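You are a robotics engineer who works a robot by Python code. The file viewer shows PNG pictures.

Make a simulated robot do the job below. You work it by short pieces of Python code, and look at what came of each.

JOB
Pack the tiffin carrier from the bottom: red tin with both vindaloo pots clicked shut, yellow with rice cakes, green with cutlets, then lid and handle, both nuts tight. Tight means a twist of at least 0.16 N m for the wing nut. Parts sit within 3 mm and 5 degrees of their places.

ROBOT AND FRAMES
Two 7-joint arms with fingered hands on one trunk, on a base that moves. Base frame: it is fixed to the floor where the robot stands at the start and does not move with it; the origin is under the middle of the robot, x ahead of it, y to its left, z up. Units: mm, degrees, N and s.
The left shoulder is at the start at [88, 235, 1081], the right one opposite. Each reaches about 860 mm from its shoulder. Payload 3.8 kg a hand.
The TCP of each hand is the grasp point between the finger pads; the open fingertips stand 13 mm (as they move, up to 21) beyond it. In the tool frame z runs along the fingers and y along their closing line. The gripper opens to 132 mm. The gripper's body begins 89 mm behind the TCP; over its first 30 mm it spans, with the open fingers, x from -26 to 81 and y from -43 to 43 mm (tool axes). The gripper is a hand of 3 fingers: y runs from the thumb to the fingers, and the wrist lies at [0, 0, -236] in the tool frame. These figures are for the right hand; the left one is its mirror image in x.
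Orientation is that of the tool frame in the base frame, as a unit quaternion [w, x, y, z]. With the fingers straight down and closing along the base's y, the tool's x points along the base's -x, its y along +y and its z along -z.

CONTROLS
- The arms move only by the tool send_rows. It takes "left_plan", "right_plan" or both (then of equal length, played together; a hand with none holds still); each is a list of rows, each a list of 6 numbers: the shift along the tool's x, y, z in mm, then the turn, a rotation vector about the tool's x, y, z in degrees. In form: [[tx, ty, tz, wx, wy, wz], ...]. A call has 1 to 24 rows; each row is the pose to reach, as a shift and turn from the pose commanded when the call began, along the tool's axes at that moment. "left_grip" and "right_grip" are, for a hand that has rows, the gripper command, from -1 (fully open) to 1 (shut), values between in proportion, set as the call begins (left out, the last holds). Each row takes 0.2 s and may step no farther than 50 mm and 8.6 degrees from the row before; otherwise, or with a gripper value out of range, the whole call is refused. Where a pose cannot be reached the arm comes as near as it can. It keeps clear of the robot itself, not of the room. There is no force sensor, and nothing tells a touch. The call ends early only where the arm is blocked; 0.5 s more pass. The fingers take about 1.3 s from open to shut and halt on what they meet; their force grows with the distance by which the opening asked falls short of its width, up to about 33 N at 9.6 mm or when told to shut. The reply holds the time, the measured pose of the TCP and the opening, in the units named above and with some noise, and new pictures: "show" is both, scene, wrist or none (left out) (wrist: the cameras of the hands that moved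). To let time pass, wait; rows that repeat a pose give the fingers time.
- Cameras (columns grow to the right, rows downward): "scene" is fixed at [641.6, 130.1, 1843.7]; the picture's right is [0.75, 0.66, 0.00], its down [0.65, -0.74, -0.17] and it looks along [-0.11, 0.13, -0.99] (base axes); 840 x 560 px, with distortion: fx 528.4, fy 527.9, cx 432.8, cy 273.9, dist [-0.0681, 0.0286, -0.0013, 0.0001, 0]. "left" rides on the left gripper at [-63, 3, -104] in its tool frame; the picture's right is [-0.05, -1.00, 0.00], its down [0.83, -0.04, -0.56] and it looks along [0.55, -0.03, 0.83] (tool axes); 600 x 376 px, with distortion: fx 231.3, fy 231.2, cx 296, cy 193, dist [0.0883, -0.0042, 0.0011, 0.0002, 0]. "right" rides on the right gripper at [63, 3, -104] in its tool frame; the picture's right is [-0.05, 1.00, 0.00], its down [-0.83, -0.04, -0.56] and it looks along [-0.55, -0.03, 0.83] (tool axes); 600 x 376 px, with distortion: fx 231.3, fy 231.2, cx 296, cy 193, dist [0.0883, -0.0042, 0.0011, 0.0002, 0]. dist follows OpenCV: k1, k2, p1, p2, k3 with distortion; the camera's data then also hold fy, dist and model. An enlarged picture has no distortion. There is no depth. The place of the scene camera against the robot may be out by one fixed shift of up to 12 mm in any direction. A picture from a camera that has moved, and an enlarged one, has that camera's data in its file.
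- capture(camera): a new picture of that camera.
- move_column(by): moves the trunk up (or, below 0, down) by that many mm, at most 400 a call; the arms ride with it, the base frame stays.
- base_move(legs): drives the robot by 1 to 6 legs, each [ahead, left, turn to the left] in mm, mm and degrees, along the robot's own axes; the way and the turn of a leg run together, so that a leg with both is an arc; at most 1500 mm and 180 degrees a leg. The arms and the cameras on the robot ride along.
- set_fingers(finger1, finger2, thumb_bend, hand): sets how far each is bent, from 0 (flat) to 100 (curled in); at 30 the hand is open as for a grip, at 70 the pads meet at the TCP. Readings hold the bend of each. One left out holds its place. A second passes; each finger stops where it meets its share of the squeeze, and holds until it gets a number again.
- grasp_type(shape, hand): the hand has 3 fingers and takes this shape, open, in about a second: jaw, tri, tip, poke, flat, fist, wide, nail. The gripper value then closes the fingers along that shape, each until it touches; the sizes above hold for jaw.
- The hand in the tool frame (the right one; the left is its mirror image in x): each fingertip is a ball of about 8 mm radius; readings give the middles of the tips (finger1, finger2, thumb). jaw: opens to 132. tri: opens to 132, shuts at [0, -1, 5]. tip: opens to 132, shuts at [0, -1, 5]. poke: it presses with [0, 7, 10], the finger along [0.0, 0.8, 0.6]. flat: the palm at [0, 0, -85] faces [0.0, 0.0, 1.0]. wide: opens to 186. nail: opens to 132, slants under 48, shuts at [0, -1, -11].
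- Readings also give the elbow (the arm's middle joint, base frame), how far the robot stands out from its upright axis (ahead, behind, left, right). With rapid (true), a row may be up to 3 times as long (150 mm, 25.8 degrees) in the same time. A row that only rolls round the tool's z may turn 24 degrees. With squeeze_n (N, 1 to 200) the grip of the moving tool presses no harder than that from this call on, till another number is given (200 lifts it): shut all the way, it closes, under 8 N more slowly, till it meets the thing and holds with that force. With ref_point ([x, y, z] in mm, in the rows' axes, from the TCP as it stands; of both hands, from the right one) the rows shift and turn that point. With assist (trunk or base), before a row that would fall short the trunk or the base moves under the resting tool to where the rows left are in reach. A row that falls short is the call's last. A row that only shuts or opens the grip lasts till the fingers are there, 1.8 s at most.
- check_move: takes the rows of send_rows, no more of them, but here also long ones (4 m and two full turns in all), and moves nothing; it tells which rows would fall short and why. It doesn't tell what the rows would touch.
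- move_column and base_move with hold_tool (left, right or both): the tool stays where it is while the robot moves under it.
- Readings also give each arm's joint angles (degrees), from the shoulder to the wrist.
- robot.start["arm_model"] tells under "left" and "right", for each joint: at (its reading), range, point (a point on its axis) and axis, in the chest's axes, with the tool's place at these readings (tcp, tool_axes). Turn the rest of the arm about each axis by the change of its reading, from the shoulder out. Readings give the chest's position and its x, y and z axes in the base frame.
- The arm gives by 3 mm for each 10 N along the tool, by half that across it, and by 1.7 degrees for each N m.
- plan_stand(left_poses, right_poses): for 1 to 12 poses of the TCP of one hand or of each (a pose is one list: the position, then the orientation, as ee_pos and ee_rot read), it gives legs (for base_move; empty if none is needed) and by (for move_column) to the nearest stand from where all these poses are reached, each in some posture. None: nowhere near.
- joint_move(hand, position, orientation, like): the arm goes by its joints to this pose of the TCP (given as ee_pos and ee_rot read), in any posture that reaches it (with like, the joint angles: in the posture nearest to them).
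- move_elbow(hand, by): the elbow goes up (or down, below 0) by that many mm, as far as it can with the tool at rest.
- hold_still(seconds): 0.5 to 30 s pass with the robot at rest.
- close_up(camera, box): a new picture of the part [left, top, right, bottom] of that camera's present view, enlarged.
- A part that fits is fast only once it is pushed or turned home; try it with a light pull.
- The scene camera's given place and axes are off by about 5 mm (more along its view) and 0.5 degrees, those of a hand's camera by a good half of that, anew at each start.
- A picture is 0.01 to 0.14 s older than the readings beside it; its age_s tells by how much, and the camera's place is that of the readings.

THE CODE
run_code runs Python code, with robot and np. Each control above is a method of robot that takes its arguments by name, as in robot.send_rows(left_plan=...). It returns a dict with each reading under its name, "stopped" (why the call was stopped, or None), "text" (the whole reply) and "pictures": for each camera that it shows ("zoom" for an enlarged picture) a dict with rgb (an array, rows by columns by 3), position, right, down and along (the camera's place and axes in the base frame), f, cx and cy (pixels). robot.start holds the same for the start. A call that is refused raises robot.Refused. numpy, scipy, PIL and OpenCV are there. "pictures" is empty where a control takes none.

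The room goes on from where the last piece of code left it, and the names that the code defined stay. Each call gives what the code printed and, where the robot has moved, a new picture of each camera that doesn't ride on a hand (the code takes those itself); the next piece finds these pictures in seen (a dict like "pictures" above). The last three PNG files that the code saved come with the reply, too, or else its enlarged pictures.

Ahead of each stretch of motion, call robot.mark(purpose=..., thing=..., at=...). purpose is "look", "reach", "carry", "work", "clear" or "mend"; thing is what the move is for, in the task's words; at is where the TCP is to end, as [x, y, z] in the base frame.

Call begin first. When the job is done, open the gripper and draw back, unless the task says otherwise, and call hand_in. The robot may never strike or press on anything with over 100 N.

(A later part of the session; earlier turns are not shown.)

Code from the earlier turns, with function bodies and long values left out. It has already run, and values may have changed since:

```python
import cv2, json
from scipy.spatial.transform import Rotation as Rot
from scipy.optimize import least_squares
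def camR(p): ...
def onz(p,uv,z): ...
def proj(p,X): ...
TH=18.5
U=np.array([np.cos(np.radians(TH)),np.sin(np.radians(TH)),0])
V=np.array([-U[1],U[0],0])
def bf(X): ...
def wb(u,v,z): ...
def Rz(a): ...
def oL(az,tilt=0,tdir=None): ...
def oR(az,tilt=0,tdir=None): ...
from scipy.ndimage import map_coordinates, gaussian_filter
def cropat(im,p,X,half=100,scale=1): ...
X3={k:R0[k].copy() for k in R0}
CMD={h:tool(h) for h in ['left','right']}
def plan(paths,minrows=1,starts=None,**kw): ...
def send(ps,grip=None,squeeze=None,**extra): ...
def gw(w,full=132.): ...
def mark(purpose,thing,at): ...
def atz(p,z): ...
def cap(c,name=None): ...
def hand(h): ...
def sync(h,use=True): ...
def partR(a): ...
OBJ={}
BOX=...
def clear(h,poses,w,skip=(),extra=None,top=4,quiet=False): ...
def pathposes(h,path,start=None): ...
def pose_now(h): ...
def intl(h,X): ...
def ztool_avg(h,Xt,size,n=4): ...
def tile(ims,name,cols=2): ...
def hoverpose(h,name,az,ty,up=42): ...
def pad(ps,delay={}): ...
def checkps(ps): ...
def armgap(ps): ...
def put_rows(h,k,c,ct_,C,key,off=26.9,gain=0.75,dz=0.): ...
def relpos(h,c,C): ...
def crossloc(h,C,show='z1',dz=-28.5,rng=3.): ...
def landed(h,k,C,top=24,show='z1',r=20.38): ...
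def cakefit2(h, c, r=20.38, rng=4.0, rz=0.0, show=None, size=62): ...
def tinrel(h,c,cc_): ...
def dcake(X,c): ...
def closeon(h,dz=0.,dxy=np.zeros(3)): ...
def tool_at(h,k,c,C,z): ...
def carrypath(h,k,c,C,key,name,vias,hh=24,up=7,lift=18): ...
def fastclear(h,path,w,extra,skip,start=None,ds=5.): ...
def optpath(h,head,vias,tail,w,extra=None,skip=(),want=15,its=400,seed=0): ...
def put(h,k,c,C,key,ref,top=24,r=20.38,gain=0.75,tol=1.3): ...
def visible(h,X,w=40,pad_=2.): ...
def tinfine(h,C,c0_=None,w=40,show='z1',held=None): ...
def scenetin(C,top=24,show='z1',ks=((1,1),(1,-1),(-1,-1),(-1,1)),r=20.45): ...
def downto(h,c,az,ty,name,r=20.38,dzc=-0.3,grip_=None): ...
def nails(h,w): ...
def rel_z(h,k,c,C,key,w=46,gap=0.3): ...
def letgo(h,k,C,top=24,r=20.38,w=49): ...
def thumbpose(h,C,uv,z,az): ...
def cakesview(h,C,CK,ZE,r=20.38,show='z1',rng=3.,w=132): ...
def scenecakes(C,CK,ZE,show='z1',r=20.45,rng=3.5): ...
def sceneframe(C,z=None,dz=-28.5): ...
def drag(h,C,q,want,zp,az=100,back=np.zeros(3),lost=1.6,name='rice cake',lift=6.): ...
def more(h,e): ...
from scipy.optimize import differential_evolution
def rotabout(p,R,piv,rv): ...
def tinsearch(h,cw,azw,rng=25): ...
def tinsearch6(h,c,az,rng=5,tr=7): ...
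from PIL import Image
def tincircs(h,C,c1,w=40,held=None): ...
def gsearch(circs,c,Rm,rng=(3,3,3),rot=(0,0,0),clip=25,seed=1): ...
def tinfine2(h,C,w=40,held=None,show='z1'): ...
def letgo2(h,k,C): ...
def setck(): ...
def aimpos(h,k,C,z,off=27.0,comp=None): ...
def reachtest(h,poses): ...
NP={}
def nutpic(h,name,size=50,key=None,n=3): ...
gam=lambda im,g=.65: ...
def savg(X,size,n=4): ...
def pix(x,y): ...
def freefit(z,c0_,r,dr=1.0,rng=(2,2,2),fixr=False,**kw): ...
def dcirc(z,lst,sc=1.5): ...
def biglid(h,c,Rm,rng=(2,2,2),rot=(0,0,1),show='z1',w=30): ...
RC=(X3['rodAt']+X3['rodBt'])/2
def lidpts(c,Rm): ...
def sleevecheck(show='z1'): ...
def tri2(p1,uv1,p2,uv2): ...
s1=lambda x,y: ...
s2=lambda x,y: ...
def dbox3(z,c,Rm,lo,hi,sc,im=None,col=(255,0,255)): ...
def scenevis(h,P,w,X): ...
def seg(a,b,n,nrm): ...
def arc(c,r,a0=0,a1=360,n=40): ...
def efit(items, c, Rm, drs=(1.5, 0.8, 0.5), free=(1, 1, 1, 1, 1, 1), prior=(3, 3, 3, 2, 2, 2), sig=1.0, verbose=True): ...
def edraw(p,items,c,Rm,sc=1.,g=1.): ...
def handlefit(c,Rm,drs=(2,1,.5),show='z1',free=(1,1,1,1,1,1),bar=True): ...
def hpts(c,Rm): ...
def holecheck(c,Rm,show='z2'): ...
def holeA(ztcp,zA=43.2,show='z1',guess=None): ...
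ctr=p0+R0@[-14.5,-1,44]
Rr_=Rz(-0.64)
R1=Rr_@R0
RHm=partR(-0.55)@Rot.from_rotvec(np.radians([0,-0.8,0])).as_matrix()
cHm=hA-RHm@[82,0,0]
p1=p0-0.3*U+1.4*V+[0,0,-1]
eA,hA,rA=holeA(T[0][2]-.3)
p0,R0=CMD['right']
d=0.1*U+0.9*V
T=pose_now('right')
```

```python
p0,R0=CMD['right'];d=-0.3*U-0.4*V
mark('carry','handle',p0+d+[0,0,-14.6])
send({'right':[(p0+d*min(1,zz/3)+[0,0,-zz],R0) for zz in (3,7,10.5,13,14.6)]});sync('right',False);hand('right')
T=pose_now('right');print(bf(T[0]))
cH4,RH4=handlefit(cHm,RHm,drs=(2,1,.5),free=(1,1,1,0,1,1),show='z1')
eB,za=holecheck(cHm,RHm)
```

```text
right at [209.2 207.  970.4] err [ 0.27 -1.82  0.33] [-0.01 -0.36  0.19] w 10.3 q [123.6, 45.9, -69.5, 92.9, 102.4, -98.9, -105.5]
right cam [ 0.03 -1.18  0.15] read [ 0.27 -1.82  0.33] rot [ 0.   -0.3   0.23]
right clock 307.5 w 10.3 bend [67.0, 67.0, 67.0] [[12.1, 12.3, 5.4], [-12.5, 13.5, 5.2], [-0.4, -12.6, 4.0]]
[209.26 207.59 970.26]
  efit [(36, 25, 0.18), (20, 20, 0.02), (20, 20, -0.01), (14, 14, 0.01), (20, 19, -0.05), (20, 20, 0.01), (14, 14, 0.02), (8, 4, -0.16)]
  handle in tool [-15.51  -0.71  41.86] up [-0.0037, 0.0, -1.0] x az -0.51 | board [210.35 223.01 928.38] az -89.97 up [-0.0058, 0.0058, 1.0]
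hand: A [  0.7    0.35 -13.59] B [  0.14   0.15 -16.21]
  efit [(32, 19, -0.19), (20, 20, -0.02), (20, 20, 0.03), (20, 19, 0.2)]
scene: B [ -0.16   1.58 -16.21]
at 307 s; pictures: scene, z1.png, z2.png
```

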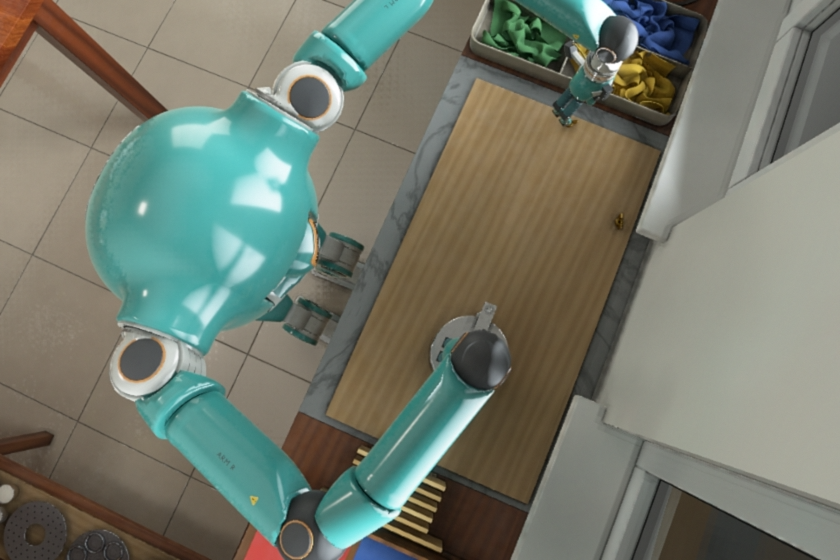

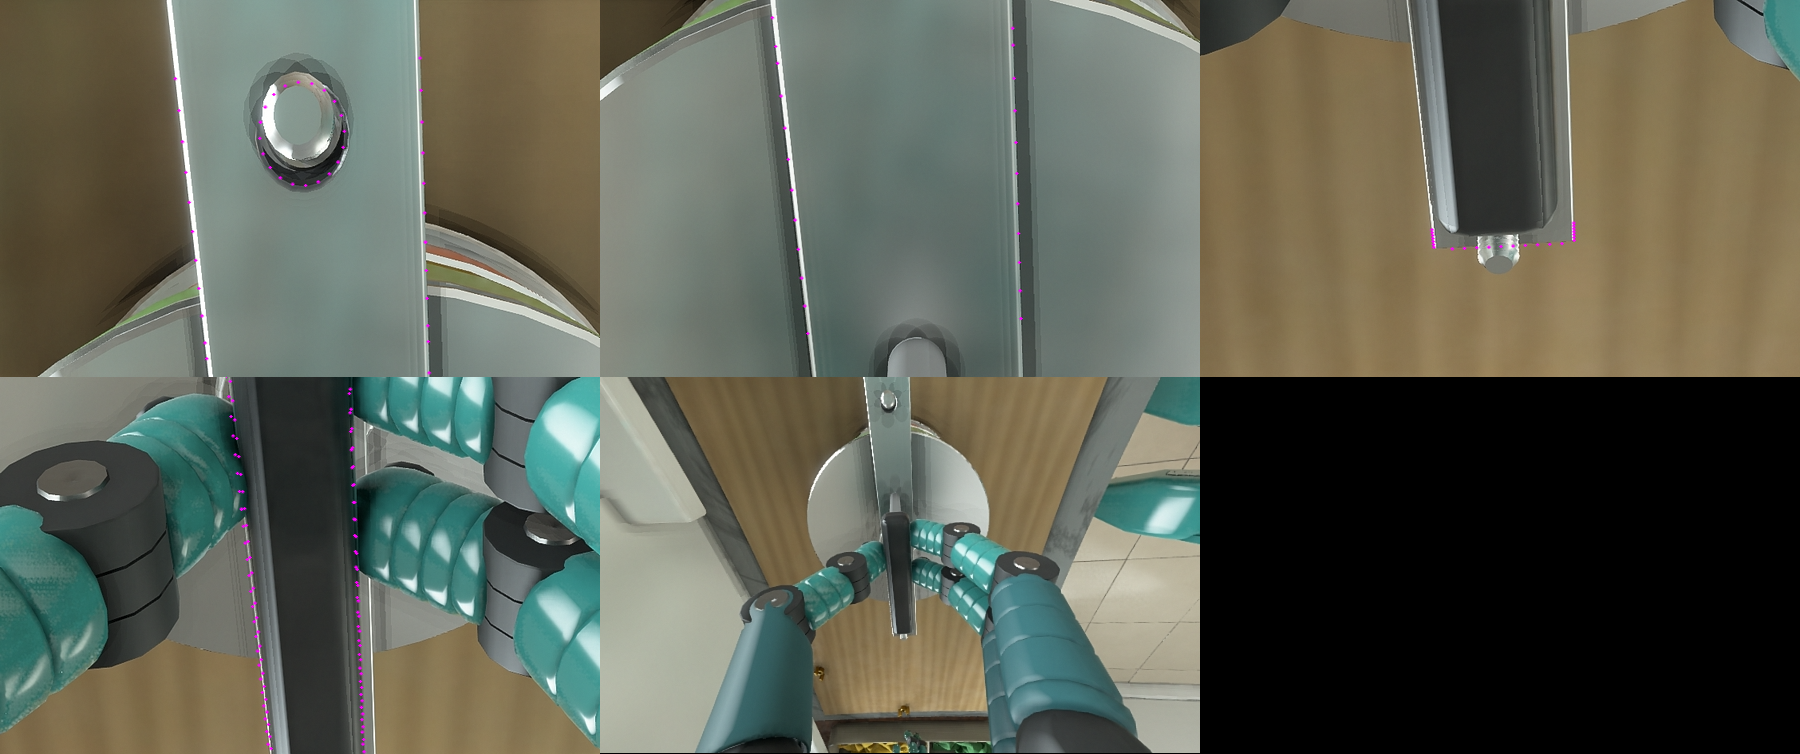

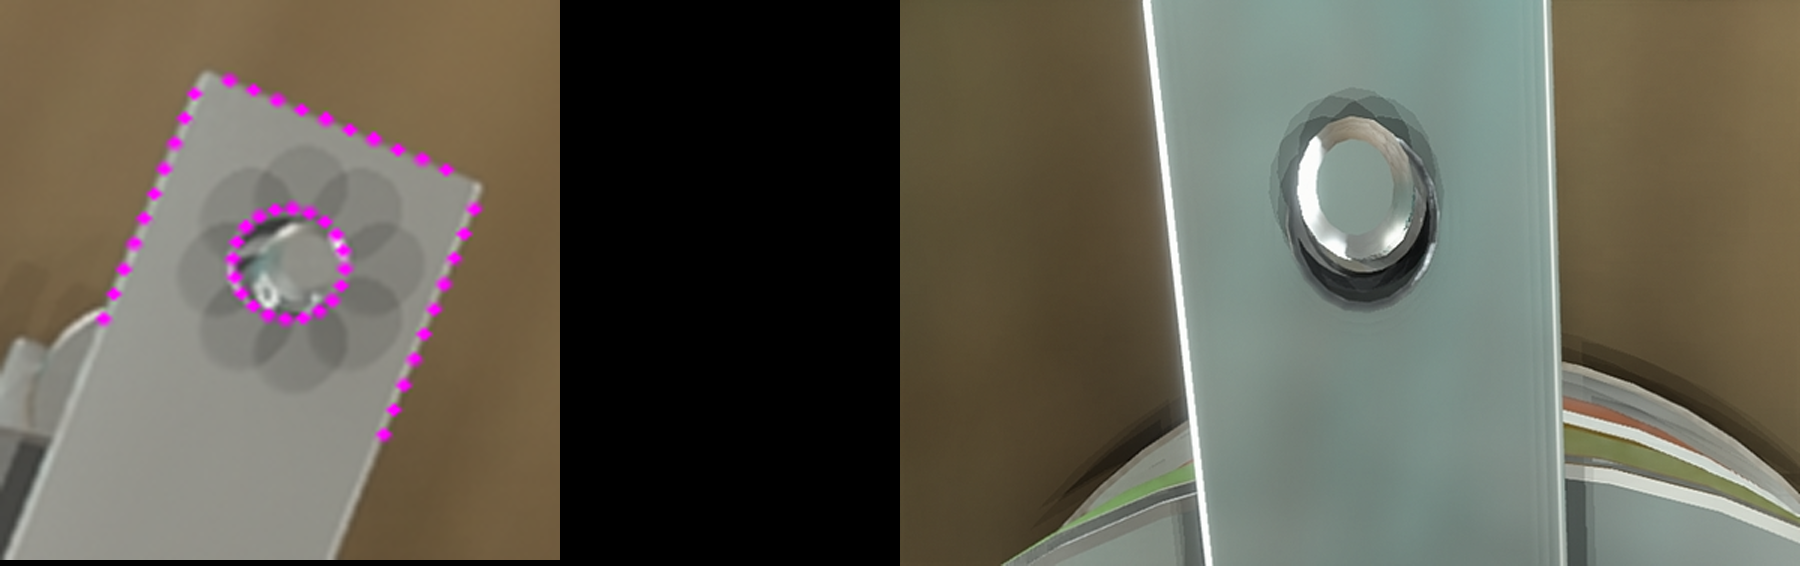

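```python
TL=pose_now('left');print(bf(TL[0]),bf(CMD['left'][0]))
cn=intl('left',atz(X3['nut1'],768));zn1=ztool_avg('left',cn,36,4)
Image.fromarray(cv2.resize(gam(zn1['rgb'],.8),None,fx=2.5,fy=2.5,interpolation=cv2.INTER_CUBIC)).save('z1.png')
keys=[k for k in NP if k[0]=='nut2'];print(keys);zo=NP[keys[0]]
Image.fromarray(cv2.resize(gam(zo['rgb'],.65),None,fx=2.5,fy=2.5,interpolation=cv2.INTER_CUBIC)).save('z2.png')
zs2=savg(atz(X3['nut2'],770),45,5);Image.fromarray(cv2.resize(cropat(gam(zs2['rgb'],.7),zs2,atz(X3['nut2'],770),80),None,fx=5,fy=5,interpolation=cv2.INTER_CUBIC)).save('z3.png')
```

```text
[230.57 775.51 835.14] [230.57 775.51 835.14]
[('nut2', 'left', 123), ('nut2', 'left', 124)]
at 307 s; pictures: z1.png, z2.png, z3.png
```

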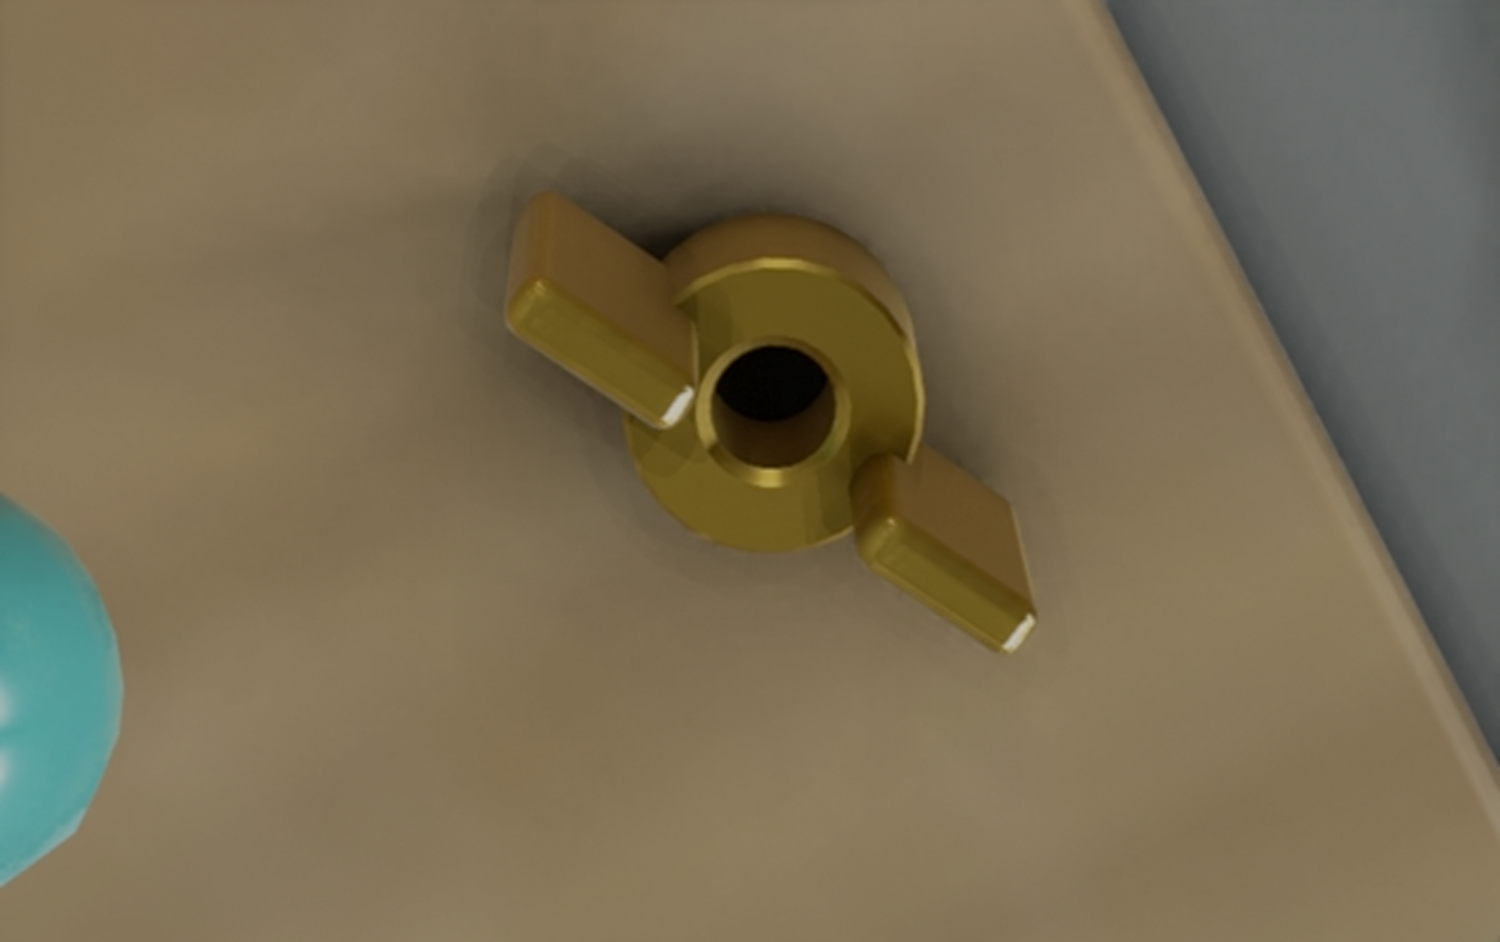

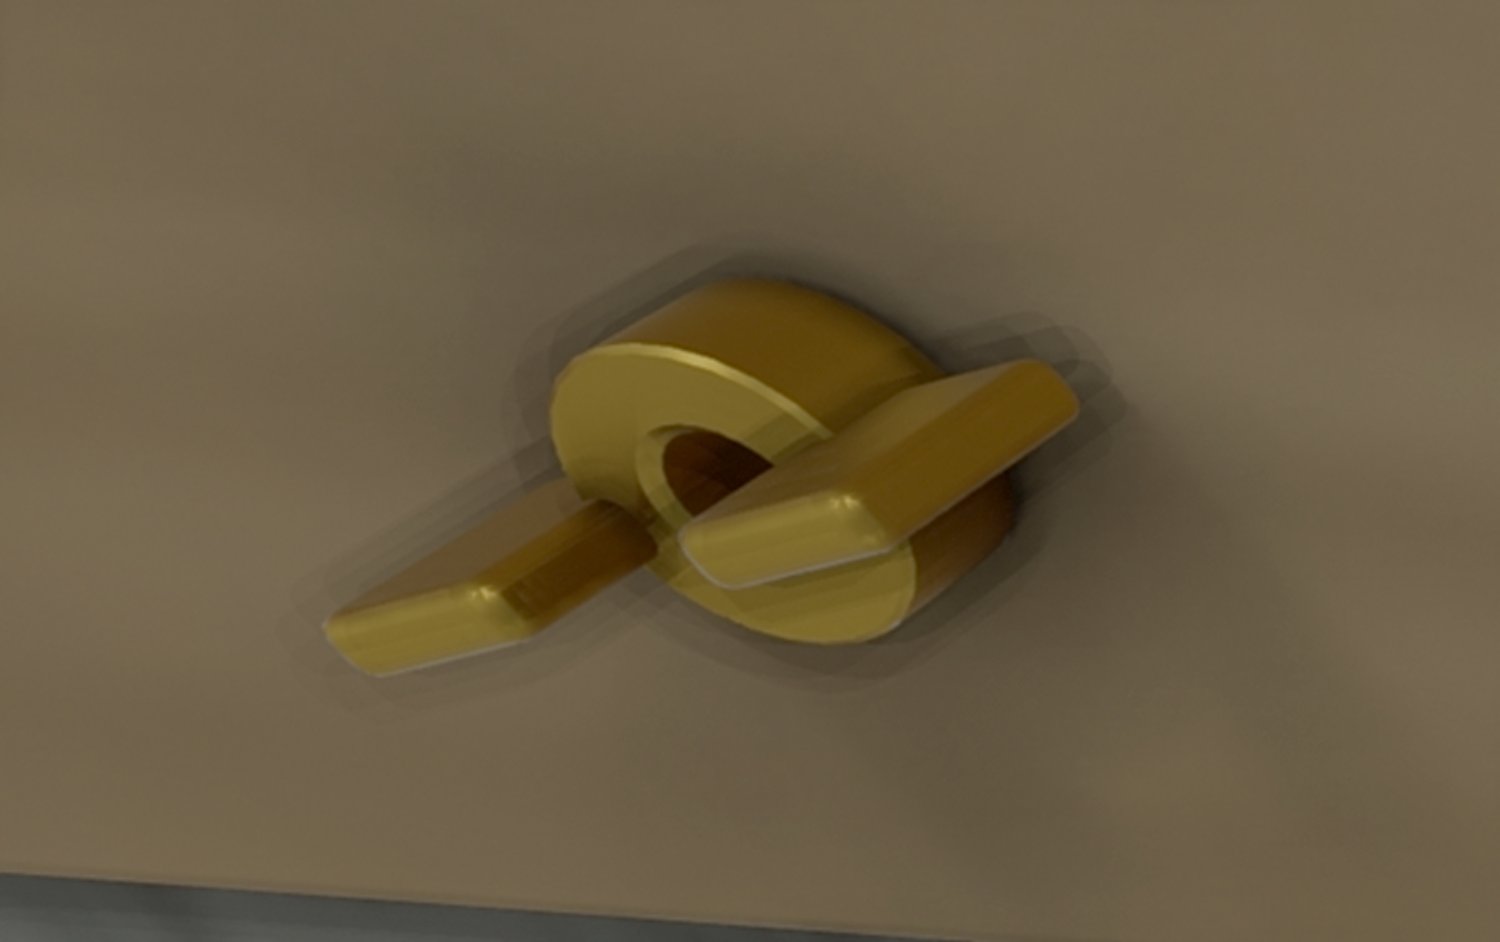

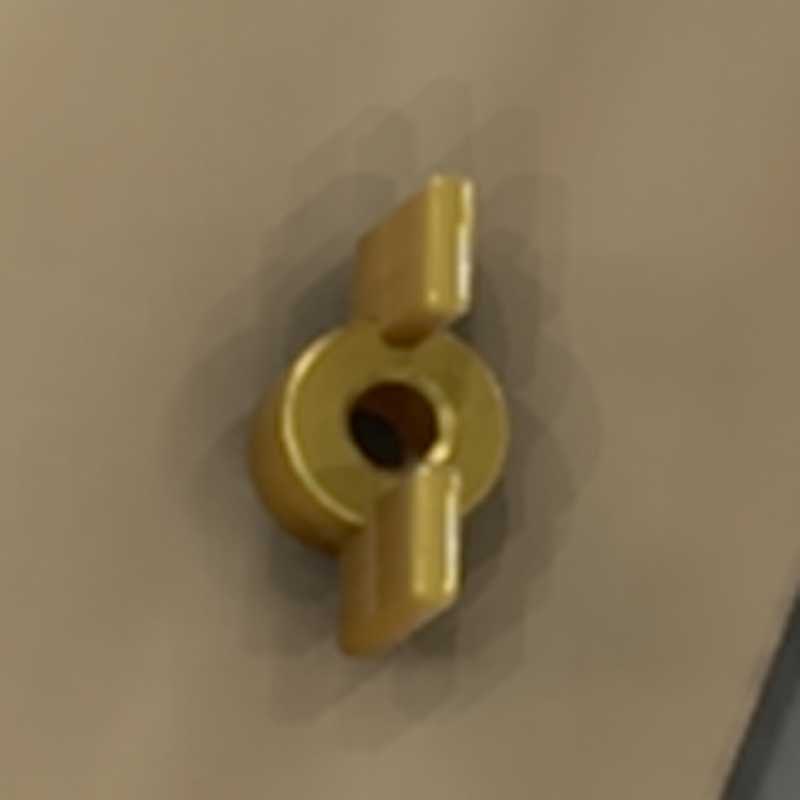

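```python
s25=lambda x,y:np.array([(x+.5)/2.5-.5,(y+.5)/2.5-.5])
z1w=dict(zn1);z1w['position']=TL[0]+TL[1]@np.array(zn1['position']);z1w['right'],z1w['down'],z1w['along']=(TL[1]@camR(zn1)).T
def nres(x):
    rh,hh,rho,a,b,t,z0,z1=x[:8];out=[]
    for p,c,yaw,pts,rings in ((z1w,wb(x[8],x[9],757.0),x[10],
        [((b,t,z1),(535,277)),((b,-t,z1),(505,322)),((a,t,z1),(697,388)),((a,-t,z1),(664,430)),((-a,t,z1),(890,513)),((-a,-t,z1),(860,555)),((-b,t,z1),(1038,620)),((-b,-t,z1),(1008,656)),((b,t,z0),(550,190))],
        [(rh,hh,[(624,425),(926,395),(772,553),(772,257)]),(rh,0,[(768,213)]),(rho,hh-.7,[(712,405),(836,408),(775,345),(772,468)]),(rho,0.5,[(772,422)])]),
        (zo,wb(x[11],x[12],757.5),x[13],
        [((a,t,z1),(678,537)),((a,-t,z1),(730,590)),((b,t,z1),(845,490)),((b,-t,z1),(895,548)),((b,t,z0),(1035,358)),((b,-t,z0),(1082,405)),((-b,t,z1),(323,628)),((-b,-t,z1),(375,678)),((-a,t,z1),(485,584)),((-a,-t,z1),(532,636))],
        [(rh,hh,[(551,415),(650,343),(830,644),(916,580)]),(rh,0,[(755,278),(1015,510)])])):
        R_=Rz(TH+yaw);sg=1 if p is zo else -1
        for P,q in pts: out+=list(proj(p,c+R_@(np.array(P)*[1,sg,1]))[0]-s25(*q))
        for r,zz,qs in rings:
            for q in qs: X=onz(p,s25(*q),c[2]+zz);out.append((np.hypot(*(X-c)[:2])-r)*7)
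    return np.array(out)
best=min([least_squares(nres,[8,9,3.3,6,16,1.5,3,20,230.5,775.5,y1,405.5,606.5,y2]) for y1 in (20,200) for y2 in (100,280)],key=lambda s:s.cost)
print(best.x.round(2),best.cost,np.round(best.fun,1))
```

```text
[  7.94   8.28   3.29  -5.88 -15.49  -1.37   2.43  17.87 229.69 777.72  23.98 406.45 607.08 287.14] 23.59642584496013 [-0.2 -0.4 -0.5  0.3  0.3 -0.7  1.   0.4 -0.   1.  -0.9  1.5  1.3 -1.   0.3  1.3 -1.9 -1.2  0.1 -0.1 -0.8  0.2 -0.6  0.  -0.4 -0.6  0.7  0.2  0.4 -1.1 -1.2
 -1.4 -0.8  0.7 -2.2 -1.1  2.   0.7 -0.3  2.4  1.4 -1.   1.  -1.  -0.8  0.4  0.3 -0.   0.3  0.9  0.  -0.4  0.5 -0.1]
at 307 s; pictures: none, as the robot has not moved
```

```python
ZPL=926.5
ru,rv=bf(RC)[:2]
BOX['bar']=((ru-7,rv-40,ZPL+35),(ru+7,rv+40,ZPL+45));BOX['plate']=((ru-11,rv-93,ZPL-3),(ru+11,rv+93,ZPL))
OBJ['post1']=(RC+32*V,2.8,ZPL,ZPL+36,None);OBJ['post2']=(RC-32*V,2.8,ZPL,ZPL+36,None)
X3['nut1']=wb(229.7,777.7,757.0);X3['nut2']=wb(406.45,607.08,757.5);NAZ={'nut1':24.0,'nut2':107.1}
def nutpose(rod,zb,az,cn):  # cn: nut's base centre in the tool frame
    R=oL(az);return atz(X3[rod],zb)-R@np.array(cn,float),R
for name,cn,w in (('F+',(6,0,21.5),0),('F-',(-6,0,21.5),0),('F0',(0,2,17),8),('E',(0,7,15.5),16)):
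    for zb in (940.8,936,926.5):
        print(name,zb,[int(round(dict(clear('left',[nutpose('rodBt',zb,az,cn)],w,quiet=True))['bar'])) for az in range(200,-91,-15)])
print(list(range(200,-91,-15)))
print(oL(0)[:,:2].T@np.c_[U,V],oR(0)[:,:2].T@np.c_[U,V])
print(robot.start['arm_model']['left'])
```

```text
F+ 940.8 [-2, 2, 1, 2, 7, 15, 22, 27, 30, 32, 24, 15, 7, 0, -1, 0, 6, 15, 21, 17]
F+ 936 [-4, 0, -1, 0, 6, 14, 22, 28, 31, 32, 24, 15, 5, -2, -3, -2, 6, 14, 22, 19]
F+ 926.5 [-9, -4, -6, -4, 5, 14, 22, 30, 34, 32, 24, 14, 3, -7, -9, -5, 5, 14, 23, 23]
F- 940.8 [2, 1, 1, -3, -2, 3, 10, 15, 19, 20, 12, 4, 0, -1, 2, 9, 18, 27, 32, 29]
F- 936 [-1, -1, -1, -4, -4, 2, 10, 16, 20, 20, 12, 3, -3, -3, -1, 8, 18, 26, 33, 30]
F- 926.5 [-5, -6, -5, -9, -7, 2, 11, 20, 24, 21, 12, 2, -8, -9, -4, 7, 17, 26, 35, 33]
F0 940.8 [-2, -1, -2, -2, 1, 8, 16, 22, 26, 26, 18, 8, -1, -6, -6, 2, 11, 21, 28, 25]
F0 936 [-5, -3, -4, -4, -1, 8, 17, 23, 27, 27, 18, 8, -2, -9, -8, 1, 11, 21, 29, 26]
F0 926.5 [-8, -7, -7, -7, -1, 8, 17, 26, 32, 28, 19, 8, -2, -13, -10, 1, 12, 21, 31, 30]
E 940.8 [-1, 1, 0, -1, 2, 8, 16, 22, 26, 28, 19, 9, -2, -11, -10, 2, 12, 22, 28, 25]
E 936 [-2, -1, -2, -2, 0, 8, 16, 23, 28, 29, 20, 9, -2, -13, -9, 2, 13, 23, 30, 26]
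E 926.5 [-6, -5, -6, -6, -1, 8, 17, 25, 32, 32, 21, 10, -1, -13, -9, 3, 14, 24, 34, 31]
[200, 185, 170, 155, 140, 125, 110, 95, 80, 65, 50, 35, 20, 5, -10, -25, -40, -55, -70, -85]
[[-1. -0.]
 [ 0.  1.]] [[ 1.  0.]
 [-0. -1.]]
{'at': [111.9, 100.68, -52.33, 101.34, -67.84, 115.16, -55.05], 'range': [[-66.0, 170.0], [-23.0, 147.0], [-147.0, 147.0], [2.0, 144.0], [-164.0, 164.0], [-115.0, 115.0], [-172.0, 172.0]], 'point': [[20.0, 173.9, 0.0], [38.9, 234.6, 26.8], [49.1, 325.2, 59.1], [87.7, 526.6, 158.0], [138.5, 502.5, 240.3], [233.9, 397.7, 384.8], [258.7, 397.7, 335.7]], 'axis': [[0.0, -0.9553, -0.2955], [-0.373, -0.2742, 0.8864], [-0.1052, -0.9367, -0.334], [0.8586, 0.0839, -0.5057], [-0.4712, 0.5175, -0.7142], [0.5108, 0.8203, 0.2574], [-0.4505, 0.0004, 0.8928]], 'slides': [False, False, False, False, False, False, False], 'tcp': [340.3, 397.7, 173.8], 'tool_axes': [[-0.8928, -0.0011, -0.4505], [-0.0008, 1.0, -0.0008], [0.4505, -0.0004, -0.8928]]}
at 307 s; pictures: none, as the robot has not moved
```

```python
def nutitems(z,c,Rm,near=1):
    o_=Rm.T@(np.array(z['position'])-c);it=[]
    for a0 in (20,200): it.append(arc((0,0,7.9),7.95,a0,a0+140,28))
    it.append(arc((0,0,7.5),3.3,0,360,30))
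    for s in (1,-1):
        for sy in (1,-1): it.append(seg((s*6.8,sy*1.45,17.5),(s*14.8,sy*1.45,17.5),14,(0,sy,0)))
        it.append(seg((s*15.6,-.8,17.5),(s*15.6,.8,17.5),5,(s,0,0)));it.append(seg((s*5.8,-.8,17.5),(s*5.8,.8,17.5),5,(-s,0,0)))
    a=np.degrees(np.arctan2(o_[1],o_[0]));it.append(arc((0,0,.3),7.95,a-55,a+55,20))
    im=gaussian_filter(z['rgb'].astype(float),(1,1,0));bad=gaussian_filter(((im[...,1]>im[...,0]+3)&(im[...,2]>im[...,0]-3))*1.,3)>.08;out=[]
    for P,N in it:
        uv=proj(z,c+P@Rm.T);ok=map_coordinates(bad*1.,[uv[:,1],uv[:,0]],order=0,cval=1)<.5
        for zz in np.arange(3,18,1.):   # hidden by a wing?
            Y=P+(o_-P)*((zz-P[:,2])/(o_[2]-P[:,2]))[:,None];ok&=~((zz>P[:,2]+.6)&(abs(Y[:,1])<1.9)&(abs(Y[:,0])>5.5)&(abs(Y[:,0])<16))
        if ok.sum()>1: out.append((z,P[ok],N[ok],0))
    return out
def nutfit(h,c,Rm,rng=(2,2,2),rot=(0,0,4),free=(1,1,1,0,0,1),show='z1',size=34,g=.75,z=None):
    z=z or ztool_avg(h,c+Rm@[0,0,11],size,3);G=np.sqrt(np.minimum(np.sqrt(sum((q**2).sum(2) for q in np.gradient(gaussian_filter(z['rgb'].astype(float),(1.5,1.5,0)),axis=(0,1)))),8))
    for rep_ in range(2):
        it=nutitems(z,c,Rm);P=np.vstack([q[1] for q in it]);mk=lambda x:(c+x[:3],Rm@Rot.from_rotvec(np.radians(x[3:])).as_matrix())
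        def f(x): cc,RR=mk(x);uv=proj(z,cc+P@RR.T);return -map_coordinates(G,[uv[:,1],uv[:,0]],order=1).mean()
        k=1 if rep_==0 else .35;s=differential_evolution(f,[(-a*k-1e-6,a*k+1e-6) for a in tuple(rng)+tuple(rot)],seed=2,popsize=20,maxiter=120,tol=1e-4,polish=False);c,Rm=mk(s.x)
    it=nutitems(z,c,Rm);c,Rm=efit(it,c,Rm,(.45,.35),free=free,prior=(2,2,2,3,3,3),verbose=False)
    T=pose_now(h);Rw=T[1]@Rm;print('  nut in tool',c,'up',Rm[:,2].round(3).tolist(),'x az',np.degrees(np.arctan2(Rm[1,0],Rm[0,0])).round(1),'| board',bf(T[0]+T[1]@c),'az',round(np.degrees(np.arctan2(Rw[1,0],Rw[0,0]))-TH,1),'up',(Rz(-TH)@Rw[:,2]).round(3).tolist(),'score',round(-s.fun,2))
    im=edraw(z,[(0,np.repeat(q[1],2,0)) for q in it],c,Rm,1.5,g)
    if show: tile([im],show,1)
    return c,Rm,im
sync('left',False);TL=pose_now('left')
cN,RN,_=nutfit('left',intl('left',X3['nut1']),TL[1].T@Rz(TH+24),rng=(2,2,3))
p0,R0=CMD['right'];PT=RC-45*U
pz,R=thumbpose('right',atz(PT,910),(0,0),910+8+4,270);print(bf(pz))
pathR=[(p0+[0,0,30],R0,12),(atz(pz,p0[2]+28),R,25),(pz,R)]
for w,a,b in ((20,0,15),(70,10,40),(132,25,120)): clear('right',pathposes('right',pathR)[a:b],w)
print(checkps(plan({'right':pathR})))
```

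```text
left cam [ 1.04 -0.62  2.89] read [-0.36 -1.05  1.76] rot [ 0.17 -0.   -0.07]
  nut in tool [-1.65 -1.15 78.81] up [-0.001, -0.004, -1.0] x az -59.9 | board [230.04 776.97 758.2 ] az 24.8 up [0.0, 0.0, 1.0] score 2.52
[ 90.46 221.92 926.2 ]
  clear right [('bar', 2.8), ('post2', 10.1), ('post1', 27.2), ('plate', 31.2)]
  clear right [('bar', 27.8), ('post2', 35.0), ('post1', 44.6), ('plate', 46.6)]
  clear right [('lid', 3.3), ('bar', 14.6), ('gr', 16.3), ('lidknob', 23.3)]
13 rows; every row is in reach
True
at 307 s; pictures: scene, z1.png
```

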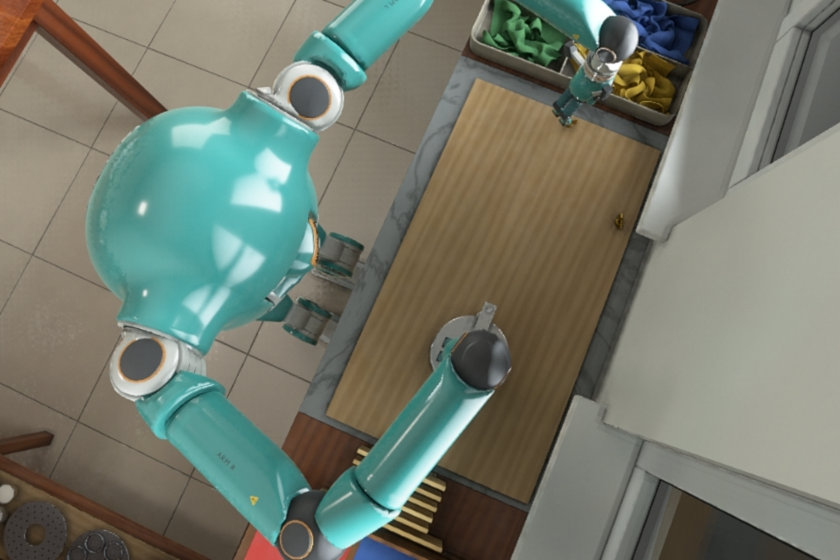

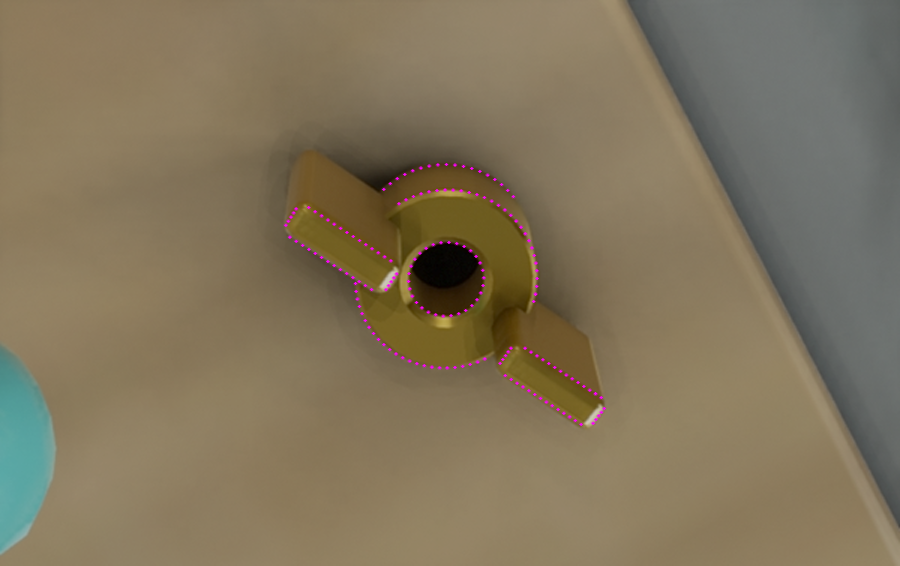

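```python
TL=pose_now('left');pl0,Rl0=CMD['left'];Rg=oL(204.8);cgN=np.array([5.0,-0.4,21.3])
pg=pl0+TL[1]@cN-Rg@cgN+[0,0,1.5];print(bf(pg))
pathL=[(atz(pg,800),Rg,10),(pg,Rg)]
clear('left',pathposes('left',pathL),18,skip=('nut1',),extra=nails('left',18))
pathR=[(p0+[0,0,30],R0,12),(atz(pz,p0[2]+28),R,25),(pz,R)]
psL=plan({'left':pathL},v=14,v1=2,ad=4);psR=plan({'right':pathR},v=26,v1=3)
psR={'right':[CMD['right']]+psR['right']};ps=pad({**psL,**psR});print(len(psL['left']),len(psR['right']));assert checkps(ps)
mark('reach','wing nut',pg);send(ps,grip={'left':gw(17,186),'right':-1});sync('left');sync('right');hand('left');hand('right')
cN1,RN1,im=nutfit('left',cgN+[0,0,1.5],partR(0),rng=(3,3,2.5),show=None)
z=savg(atz(RC,930),230,3);tile([im,cap('left')['rgb']],'z1',2);Image.fromarray(z['rgb']).save('z2.png')
```

```text
[225.62 775.23 779.13]
  clear left [('board', 4.7), ('bin', 12.4), ('sillL', 166.8), ('nut2', 174.6)]
11 14
14 rows; every row is in reach
left at [225.3 776.1 779. ] err [-0.56  0.78 -0.13] [ 0.02  0.26 -0.38] w 16.1 q [81.8, 95.5, -72.7, 81.5, -78.3, 71.3, 122.0]
right at [ 91.4 221.6 924.4] err [ 0.95 -0.02 -1.8 ] [ 0.13  0.19 -0.11] w 130.8 q [120.6, 47.5, -69.8, 119.0, 102.7, -92.1, -83.0]
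left cam [ 1.2   0.47 -0.38] read [-0.56  0.78 -0.13] rot [ 0.05  0.26 -0.35]
right cam [ 0.83 -1.54 -1.54] read [ 0.95 -0.02 -1.8 ] rot [ 0.03  0.17 -0.11]
left clock 310.6 w 16.1 bend [64.0, 65.0, 65.0] [[-11.8, 17.1, 5.9], [12.6, 17.2, 5.8], [0.8, -18.0, 3.8]]
right clock 310.6 w 130.8 bend [30.0, 30.0, 31.0] [[11.3, 73.0, 5.0], [-12.1, 73.6, 5.3], [0.0, -75.1, 3.9]]
  nut in tool [ 4.14  1.28 21.69] up [-0.0, 0.0, -1.0] x az 0.4 | board [230.01 775.97 757.29] az 24.1 up [0.004, -0.002, 1.0] score 2.58
at 311 s; pictures: scene, z1.png, z2.png
```

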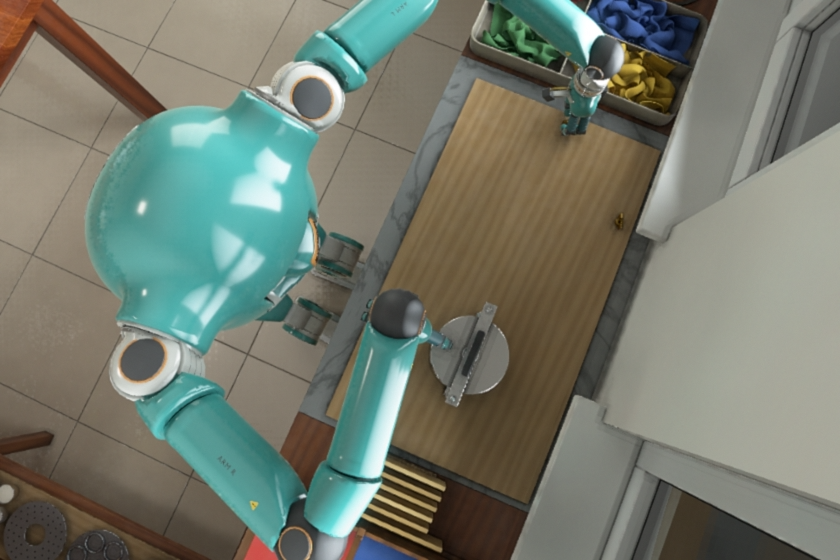

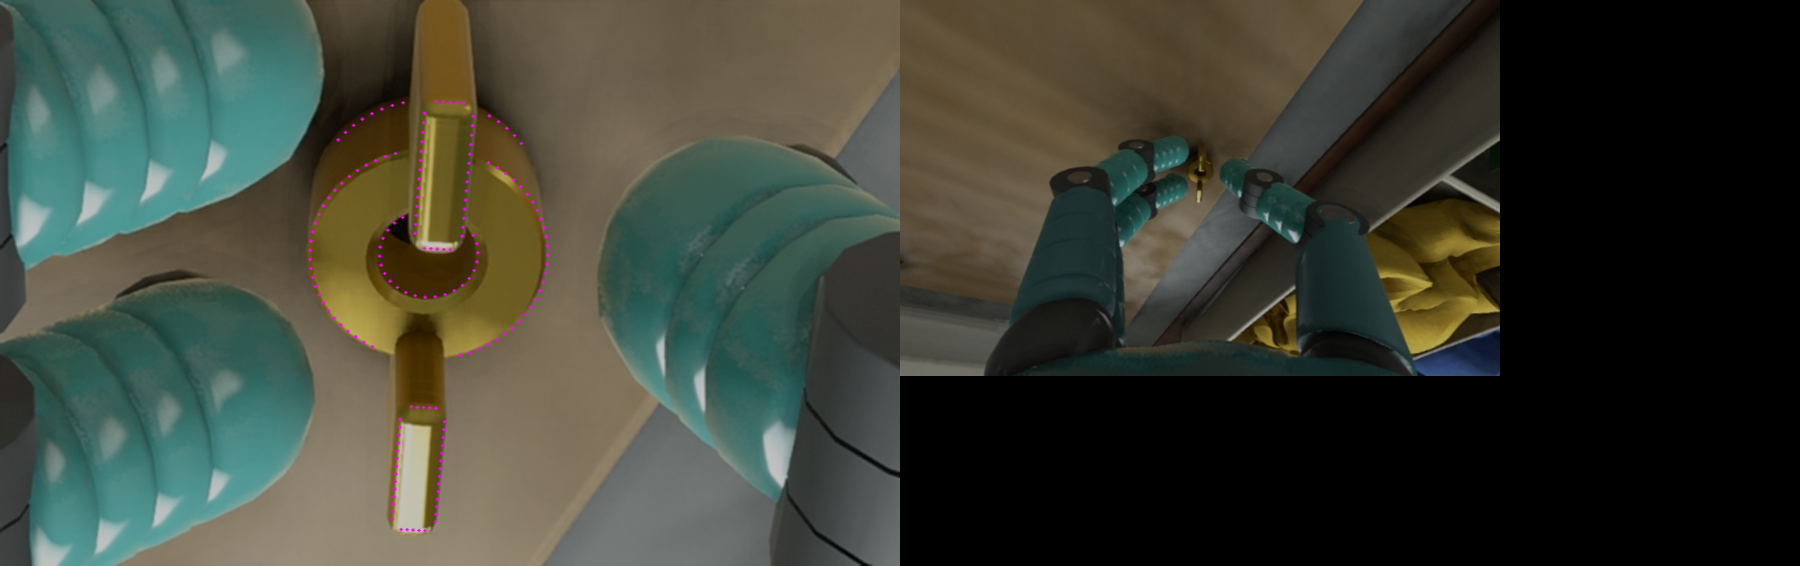

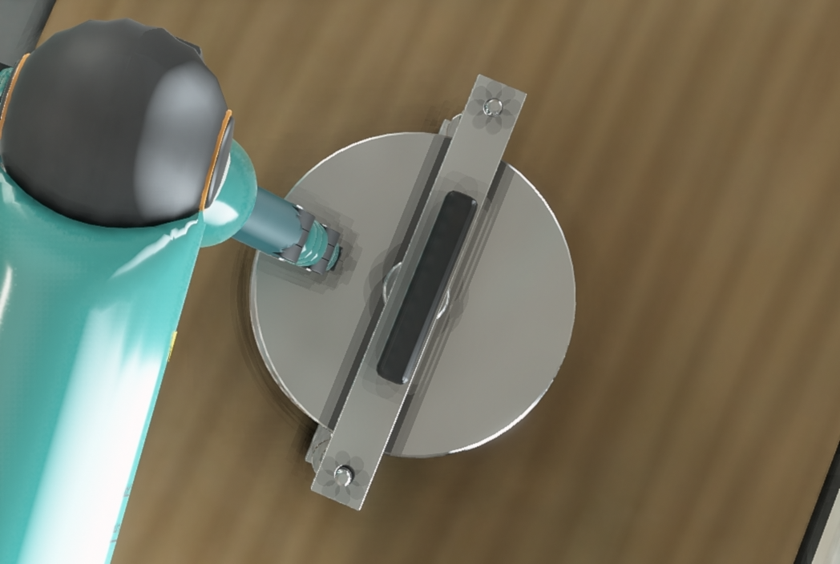

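```python
p0,R0=CMD['left'];p1=p0+R0@((cN1-np.array([5.3,-0.4,21.0]))*[.9,.85,1])
send({'left':[(p1,R0)]},grip={'left':gw(12,186)});sync('left',False)
cN2,RN2,im=nutfit('left',np.array([5.3,-0.4,21.0]),RN1,rng=(2,2,1.5),show='z1');hand('left')
```

```text
left at [225.7 774.3 779.7] err [0.11 0.98 1.33] [ 0.01  0.19 -0.14] w 15.7 q [81.9, 95.5, -72.7, 81.9, -78.5, 71.2, 122.5]
left cam [-0.04  0.53  2.04] read [0.11 0.98 1.33] rot [-0.01  0.24 -0.22]
  nut in tool [ 5.12 -0.39 21.59] up [0.0, 0.0, -1.0] x az 1.6 | board [229.88 776.53 758.11] az 22.9 up [0.005, -0.002, 1.0] score 2.56
left clock 311.3 w 15.7 bend [67.0, 67.0, 66.0] [[-11.9, 13.8, 5.0], [11.7, 12.8, 4.4], [-0.3, -14.1, 2.5]]
at 311 s; pictures: scene, z1.png
```

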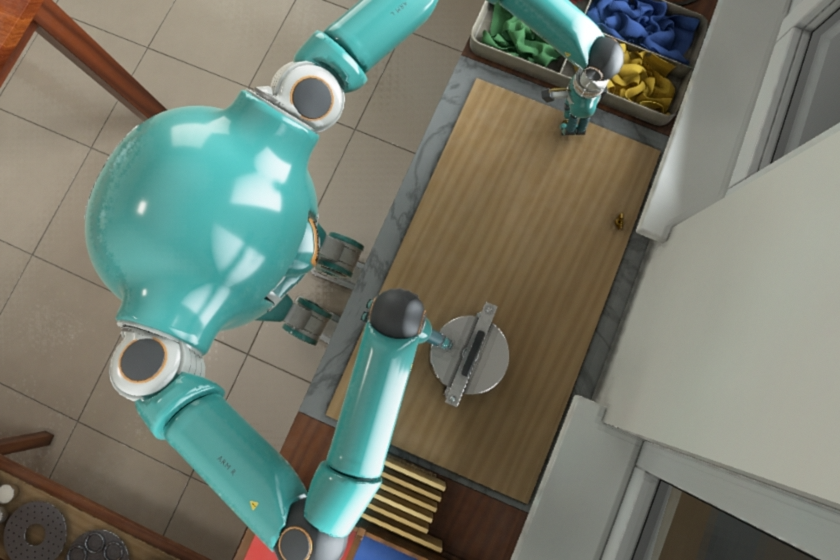

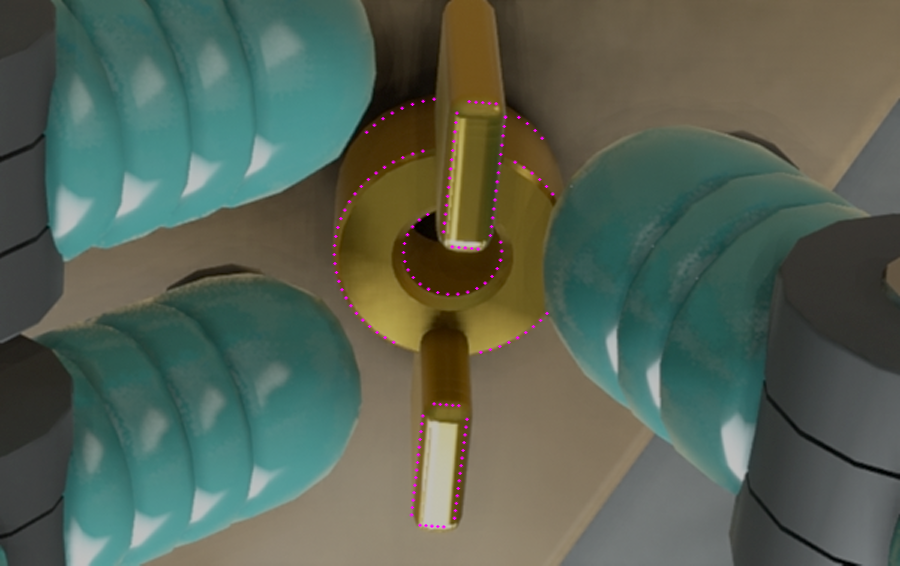

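```python
p0,R0=CMD['left'];p1=p0+[0,0,-1.0]
send({'left':[(p1,R0)]},grip={'left':1},squeeze=7);sync('left',False);hand('left')
cN3,RN3,im=nutfit('left',cN2+[0,0,-1],RN2,rng=(1.5,1.5,1.5),rot=(6,3,4),free=(1,1,1,1,0,1),show='z1')
```

```text
left at [224.3 775.2 778.5] err [-1.49  1.38  1.13] [ 0.01  0.19 -0.14] w 0.6 q [81.7, 95.5, -72.7, 81.8, -78.4, 71.1, 122.3]
left cam [-0.69  0.13  1.89] read [-1.49  1.38  1.13] rot [ 0.04  0.19 -0.21]
left clock 312.0 w 0.6 bend [70.0, 69.0, 70.0] [[-12.0, 7.5, 5.6], [11.4, 10.0, 5.4], [0.1, -10.4, 3.9]]
  nut in tool [ 5.45 -0.39 21.89] up [-0.006, 0.01, -1.0] x az -1.4 | board [229.35 776.97 756.68] az 25.9 up [0.003, -0.014, 1.0] score 2.61
at 312 s; pictures: scene, z1.png
```

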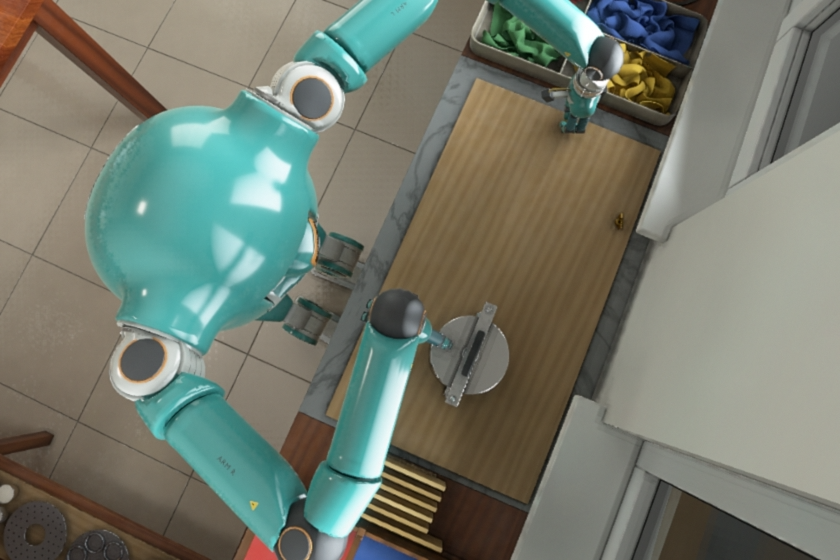

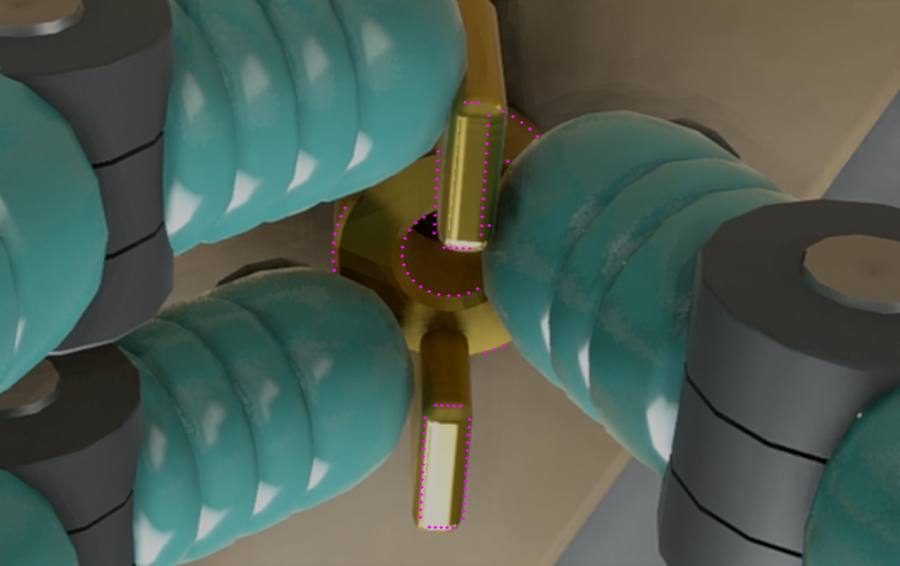

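```python
p0,R0=CMD['left']
mark('carry','wing nut',p0+[0,0,12])
send({'left':[(p0+[0,0,d],R0) for d in (0,.5,3,7,12)]},grip={'left':1},squeeze=12);sync('left',False);hand('left')
cN4,RN4,im=nutfit('left',np.array([5.1,-.4,21.]),partR(1),rng=(1.5,2,2),rot=(8,5,5),free=(1,1,1,1,1,1),show=None);tile([im,cap('left')['rgb']],'z1',2)
```

```text
left at [225.2 773.  789.5] err [ 0.11 -0.42  0.13] [-0.03  0.3  -0.29] w 0.0 q [82.6, 96.3, -72.0, 82.6, -78.3, 72.6, 122.7]
left cam [ 0.8  -1.89  1.63] read [ 0.11 -0.42  0.13] rot [-0.01  0.25 -0.3 ]
left clock 313.3 w 0.0 bend [71.0, 70.0, 70.0] [[-12.1, 6.1, 5.0], [11.8, 8.6, 5.1], [0.6, -7.5, 3.9]]
  nut in tool [ 5.66 -0.68 23.37] up [0.016, 0.062, -0.998] x az 3.6 | board [230.07 775.45 766.69] az 20.8 up [0.046, -0.052, 0.998] score 2.65
at 313 s; pictures: scene, z1.png
```

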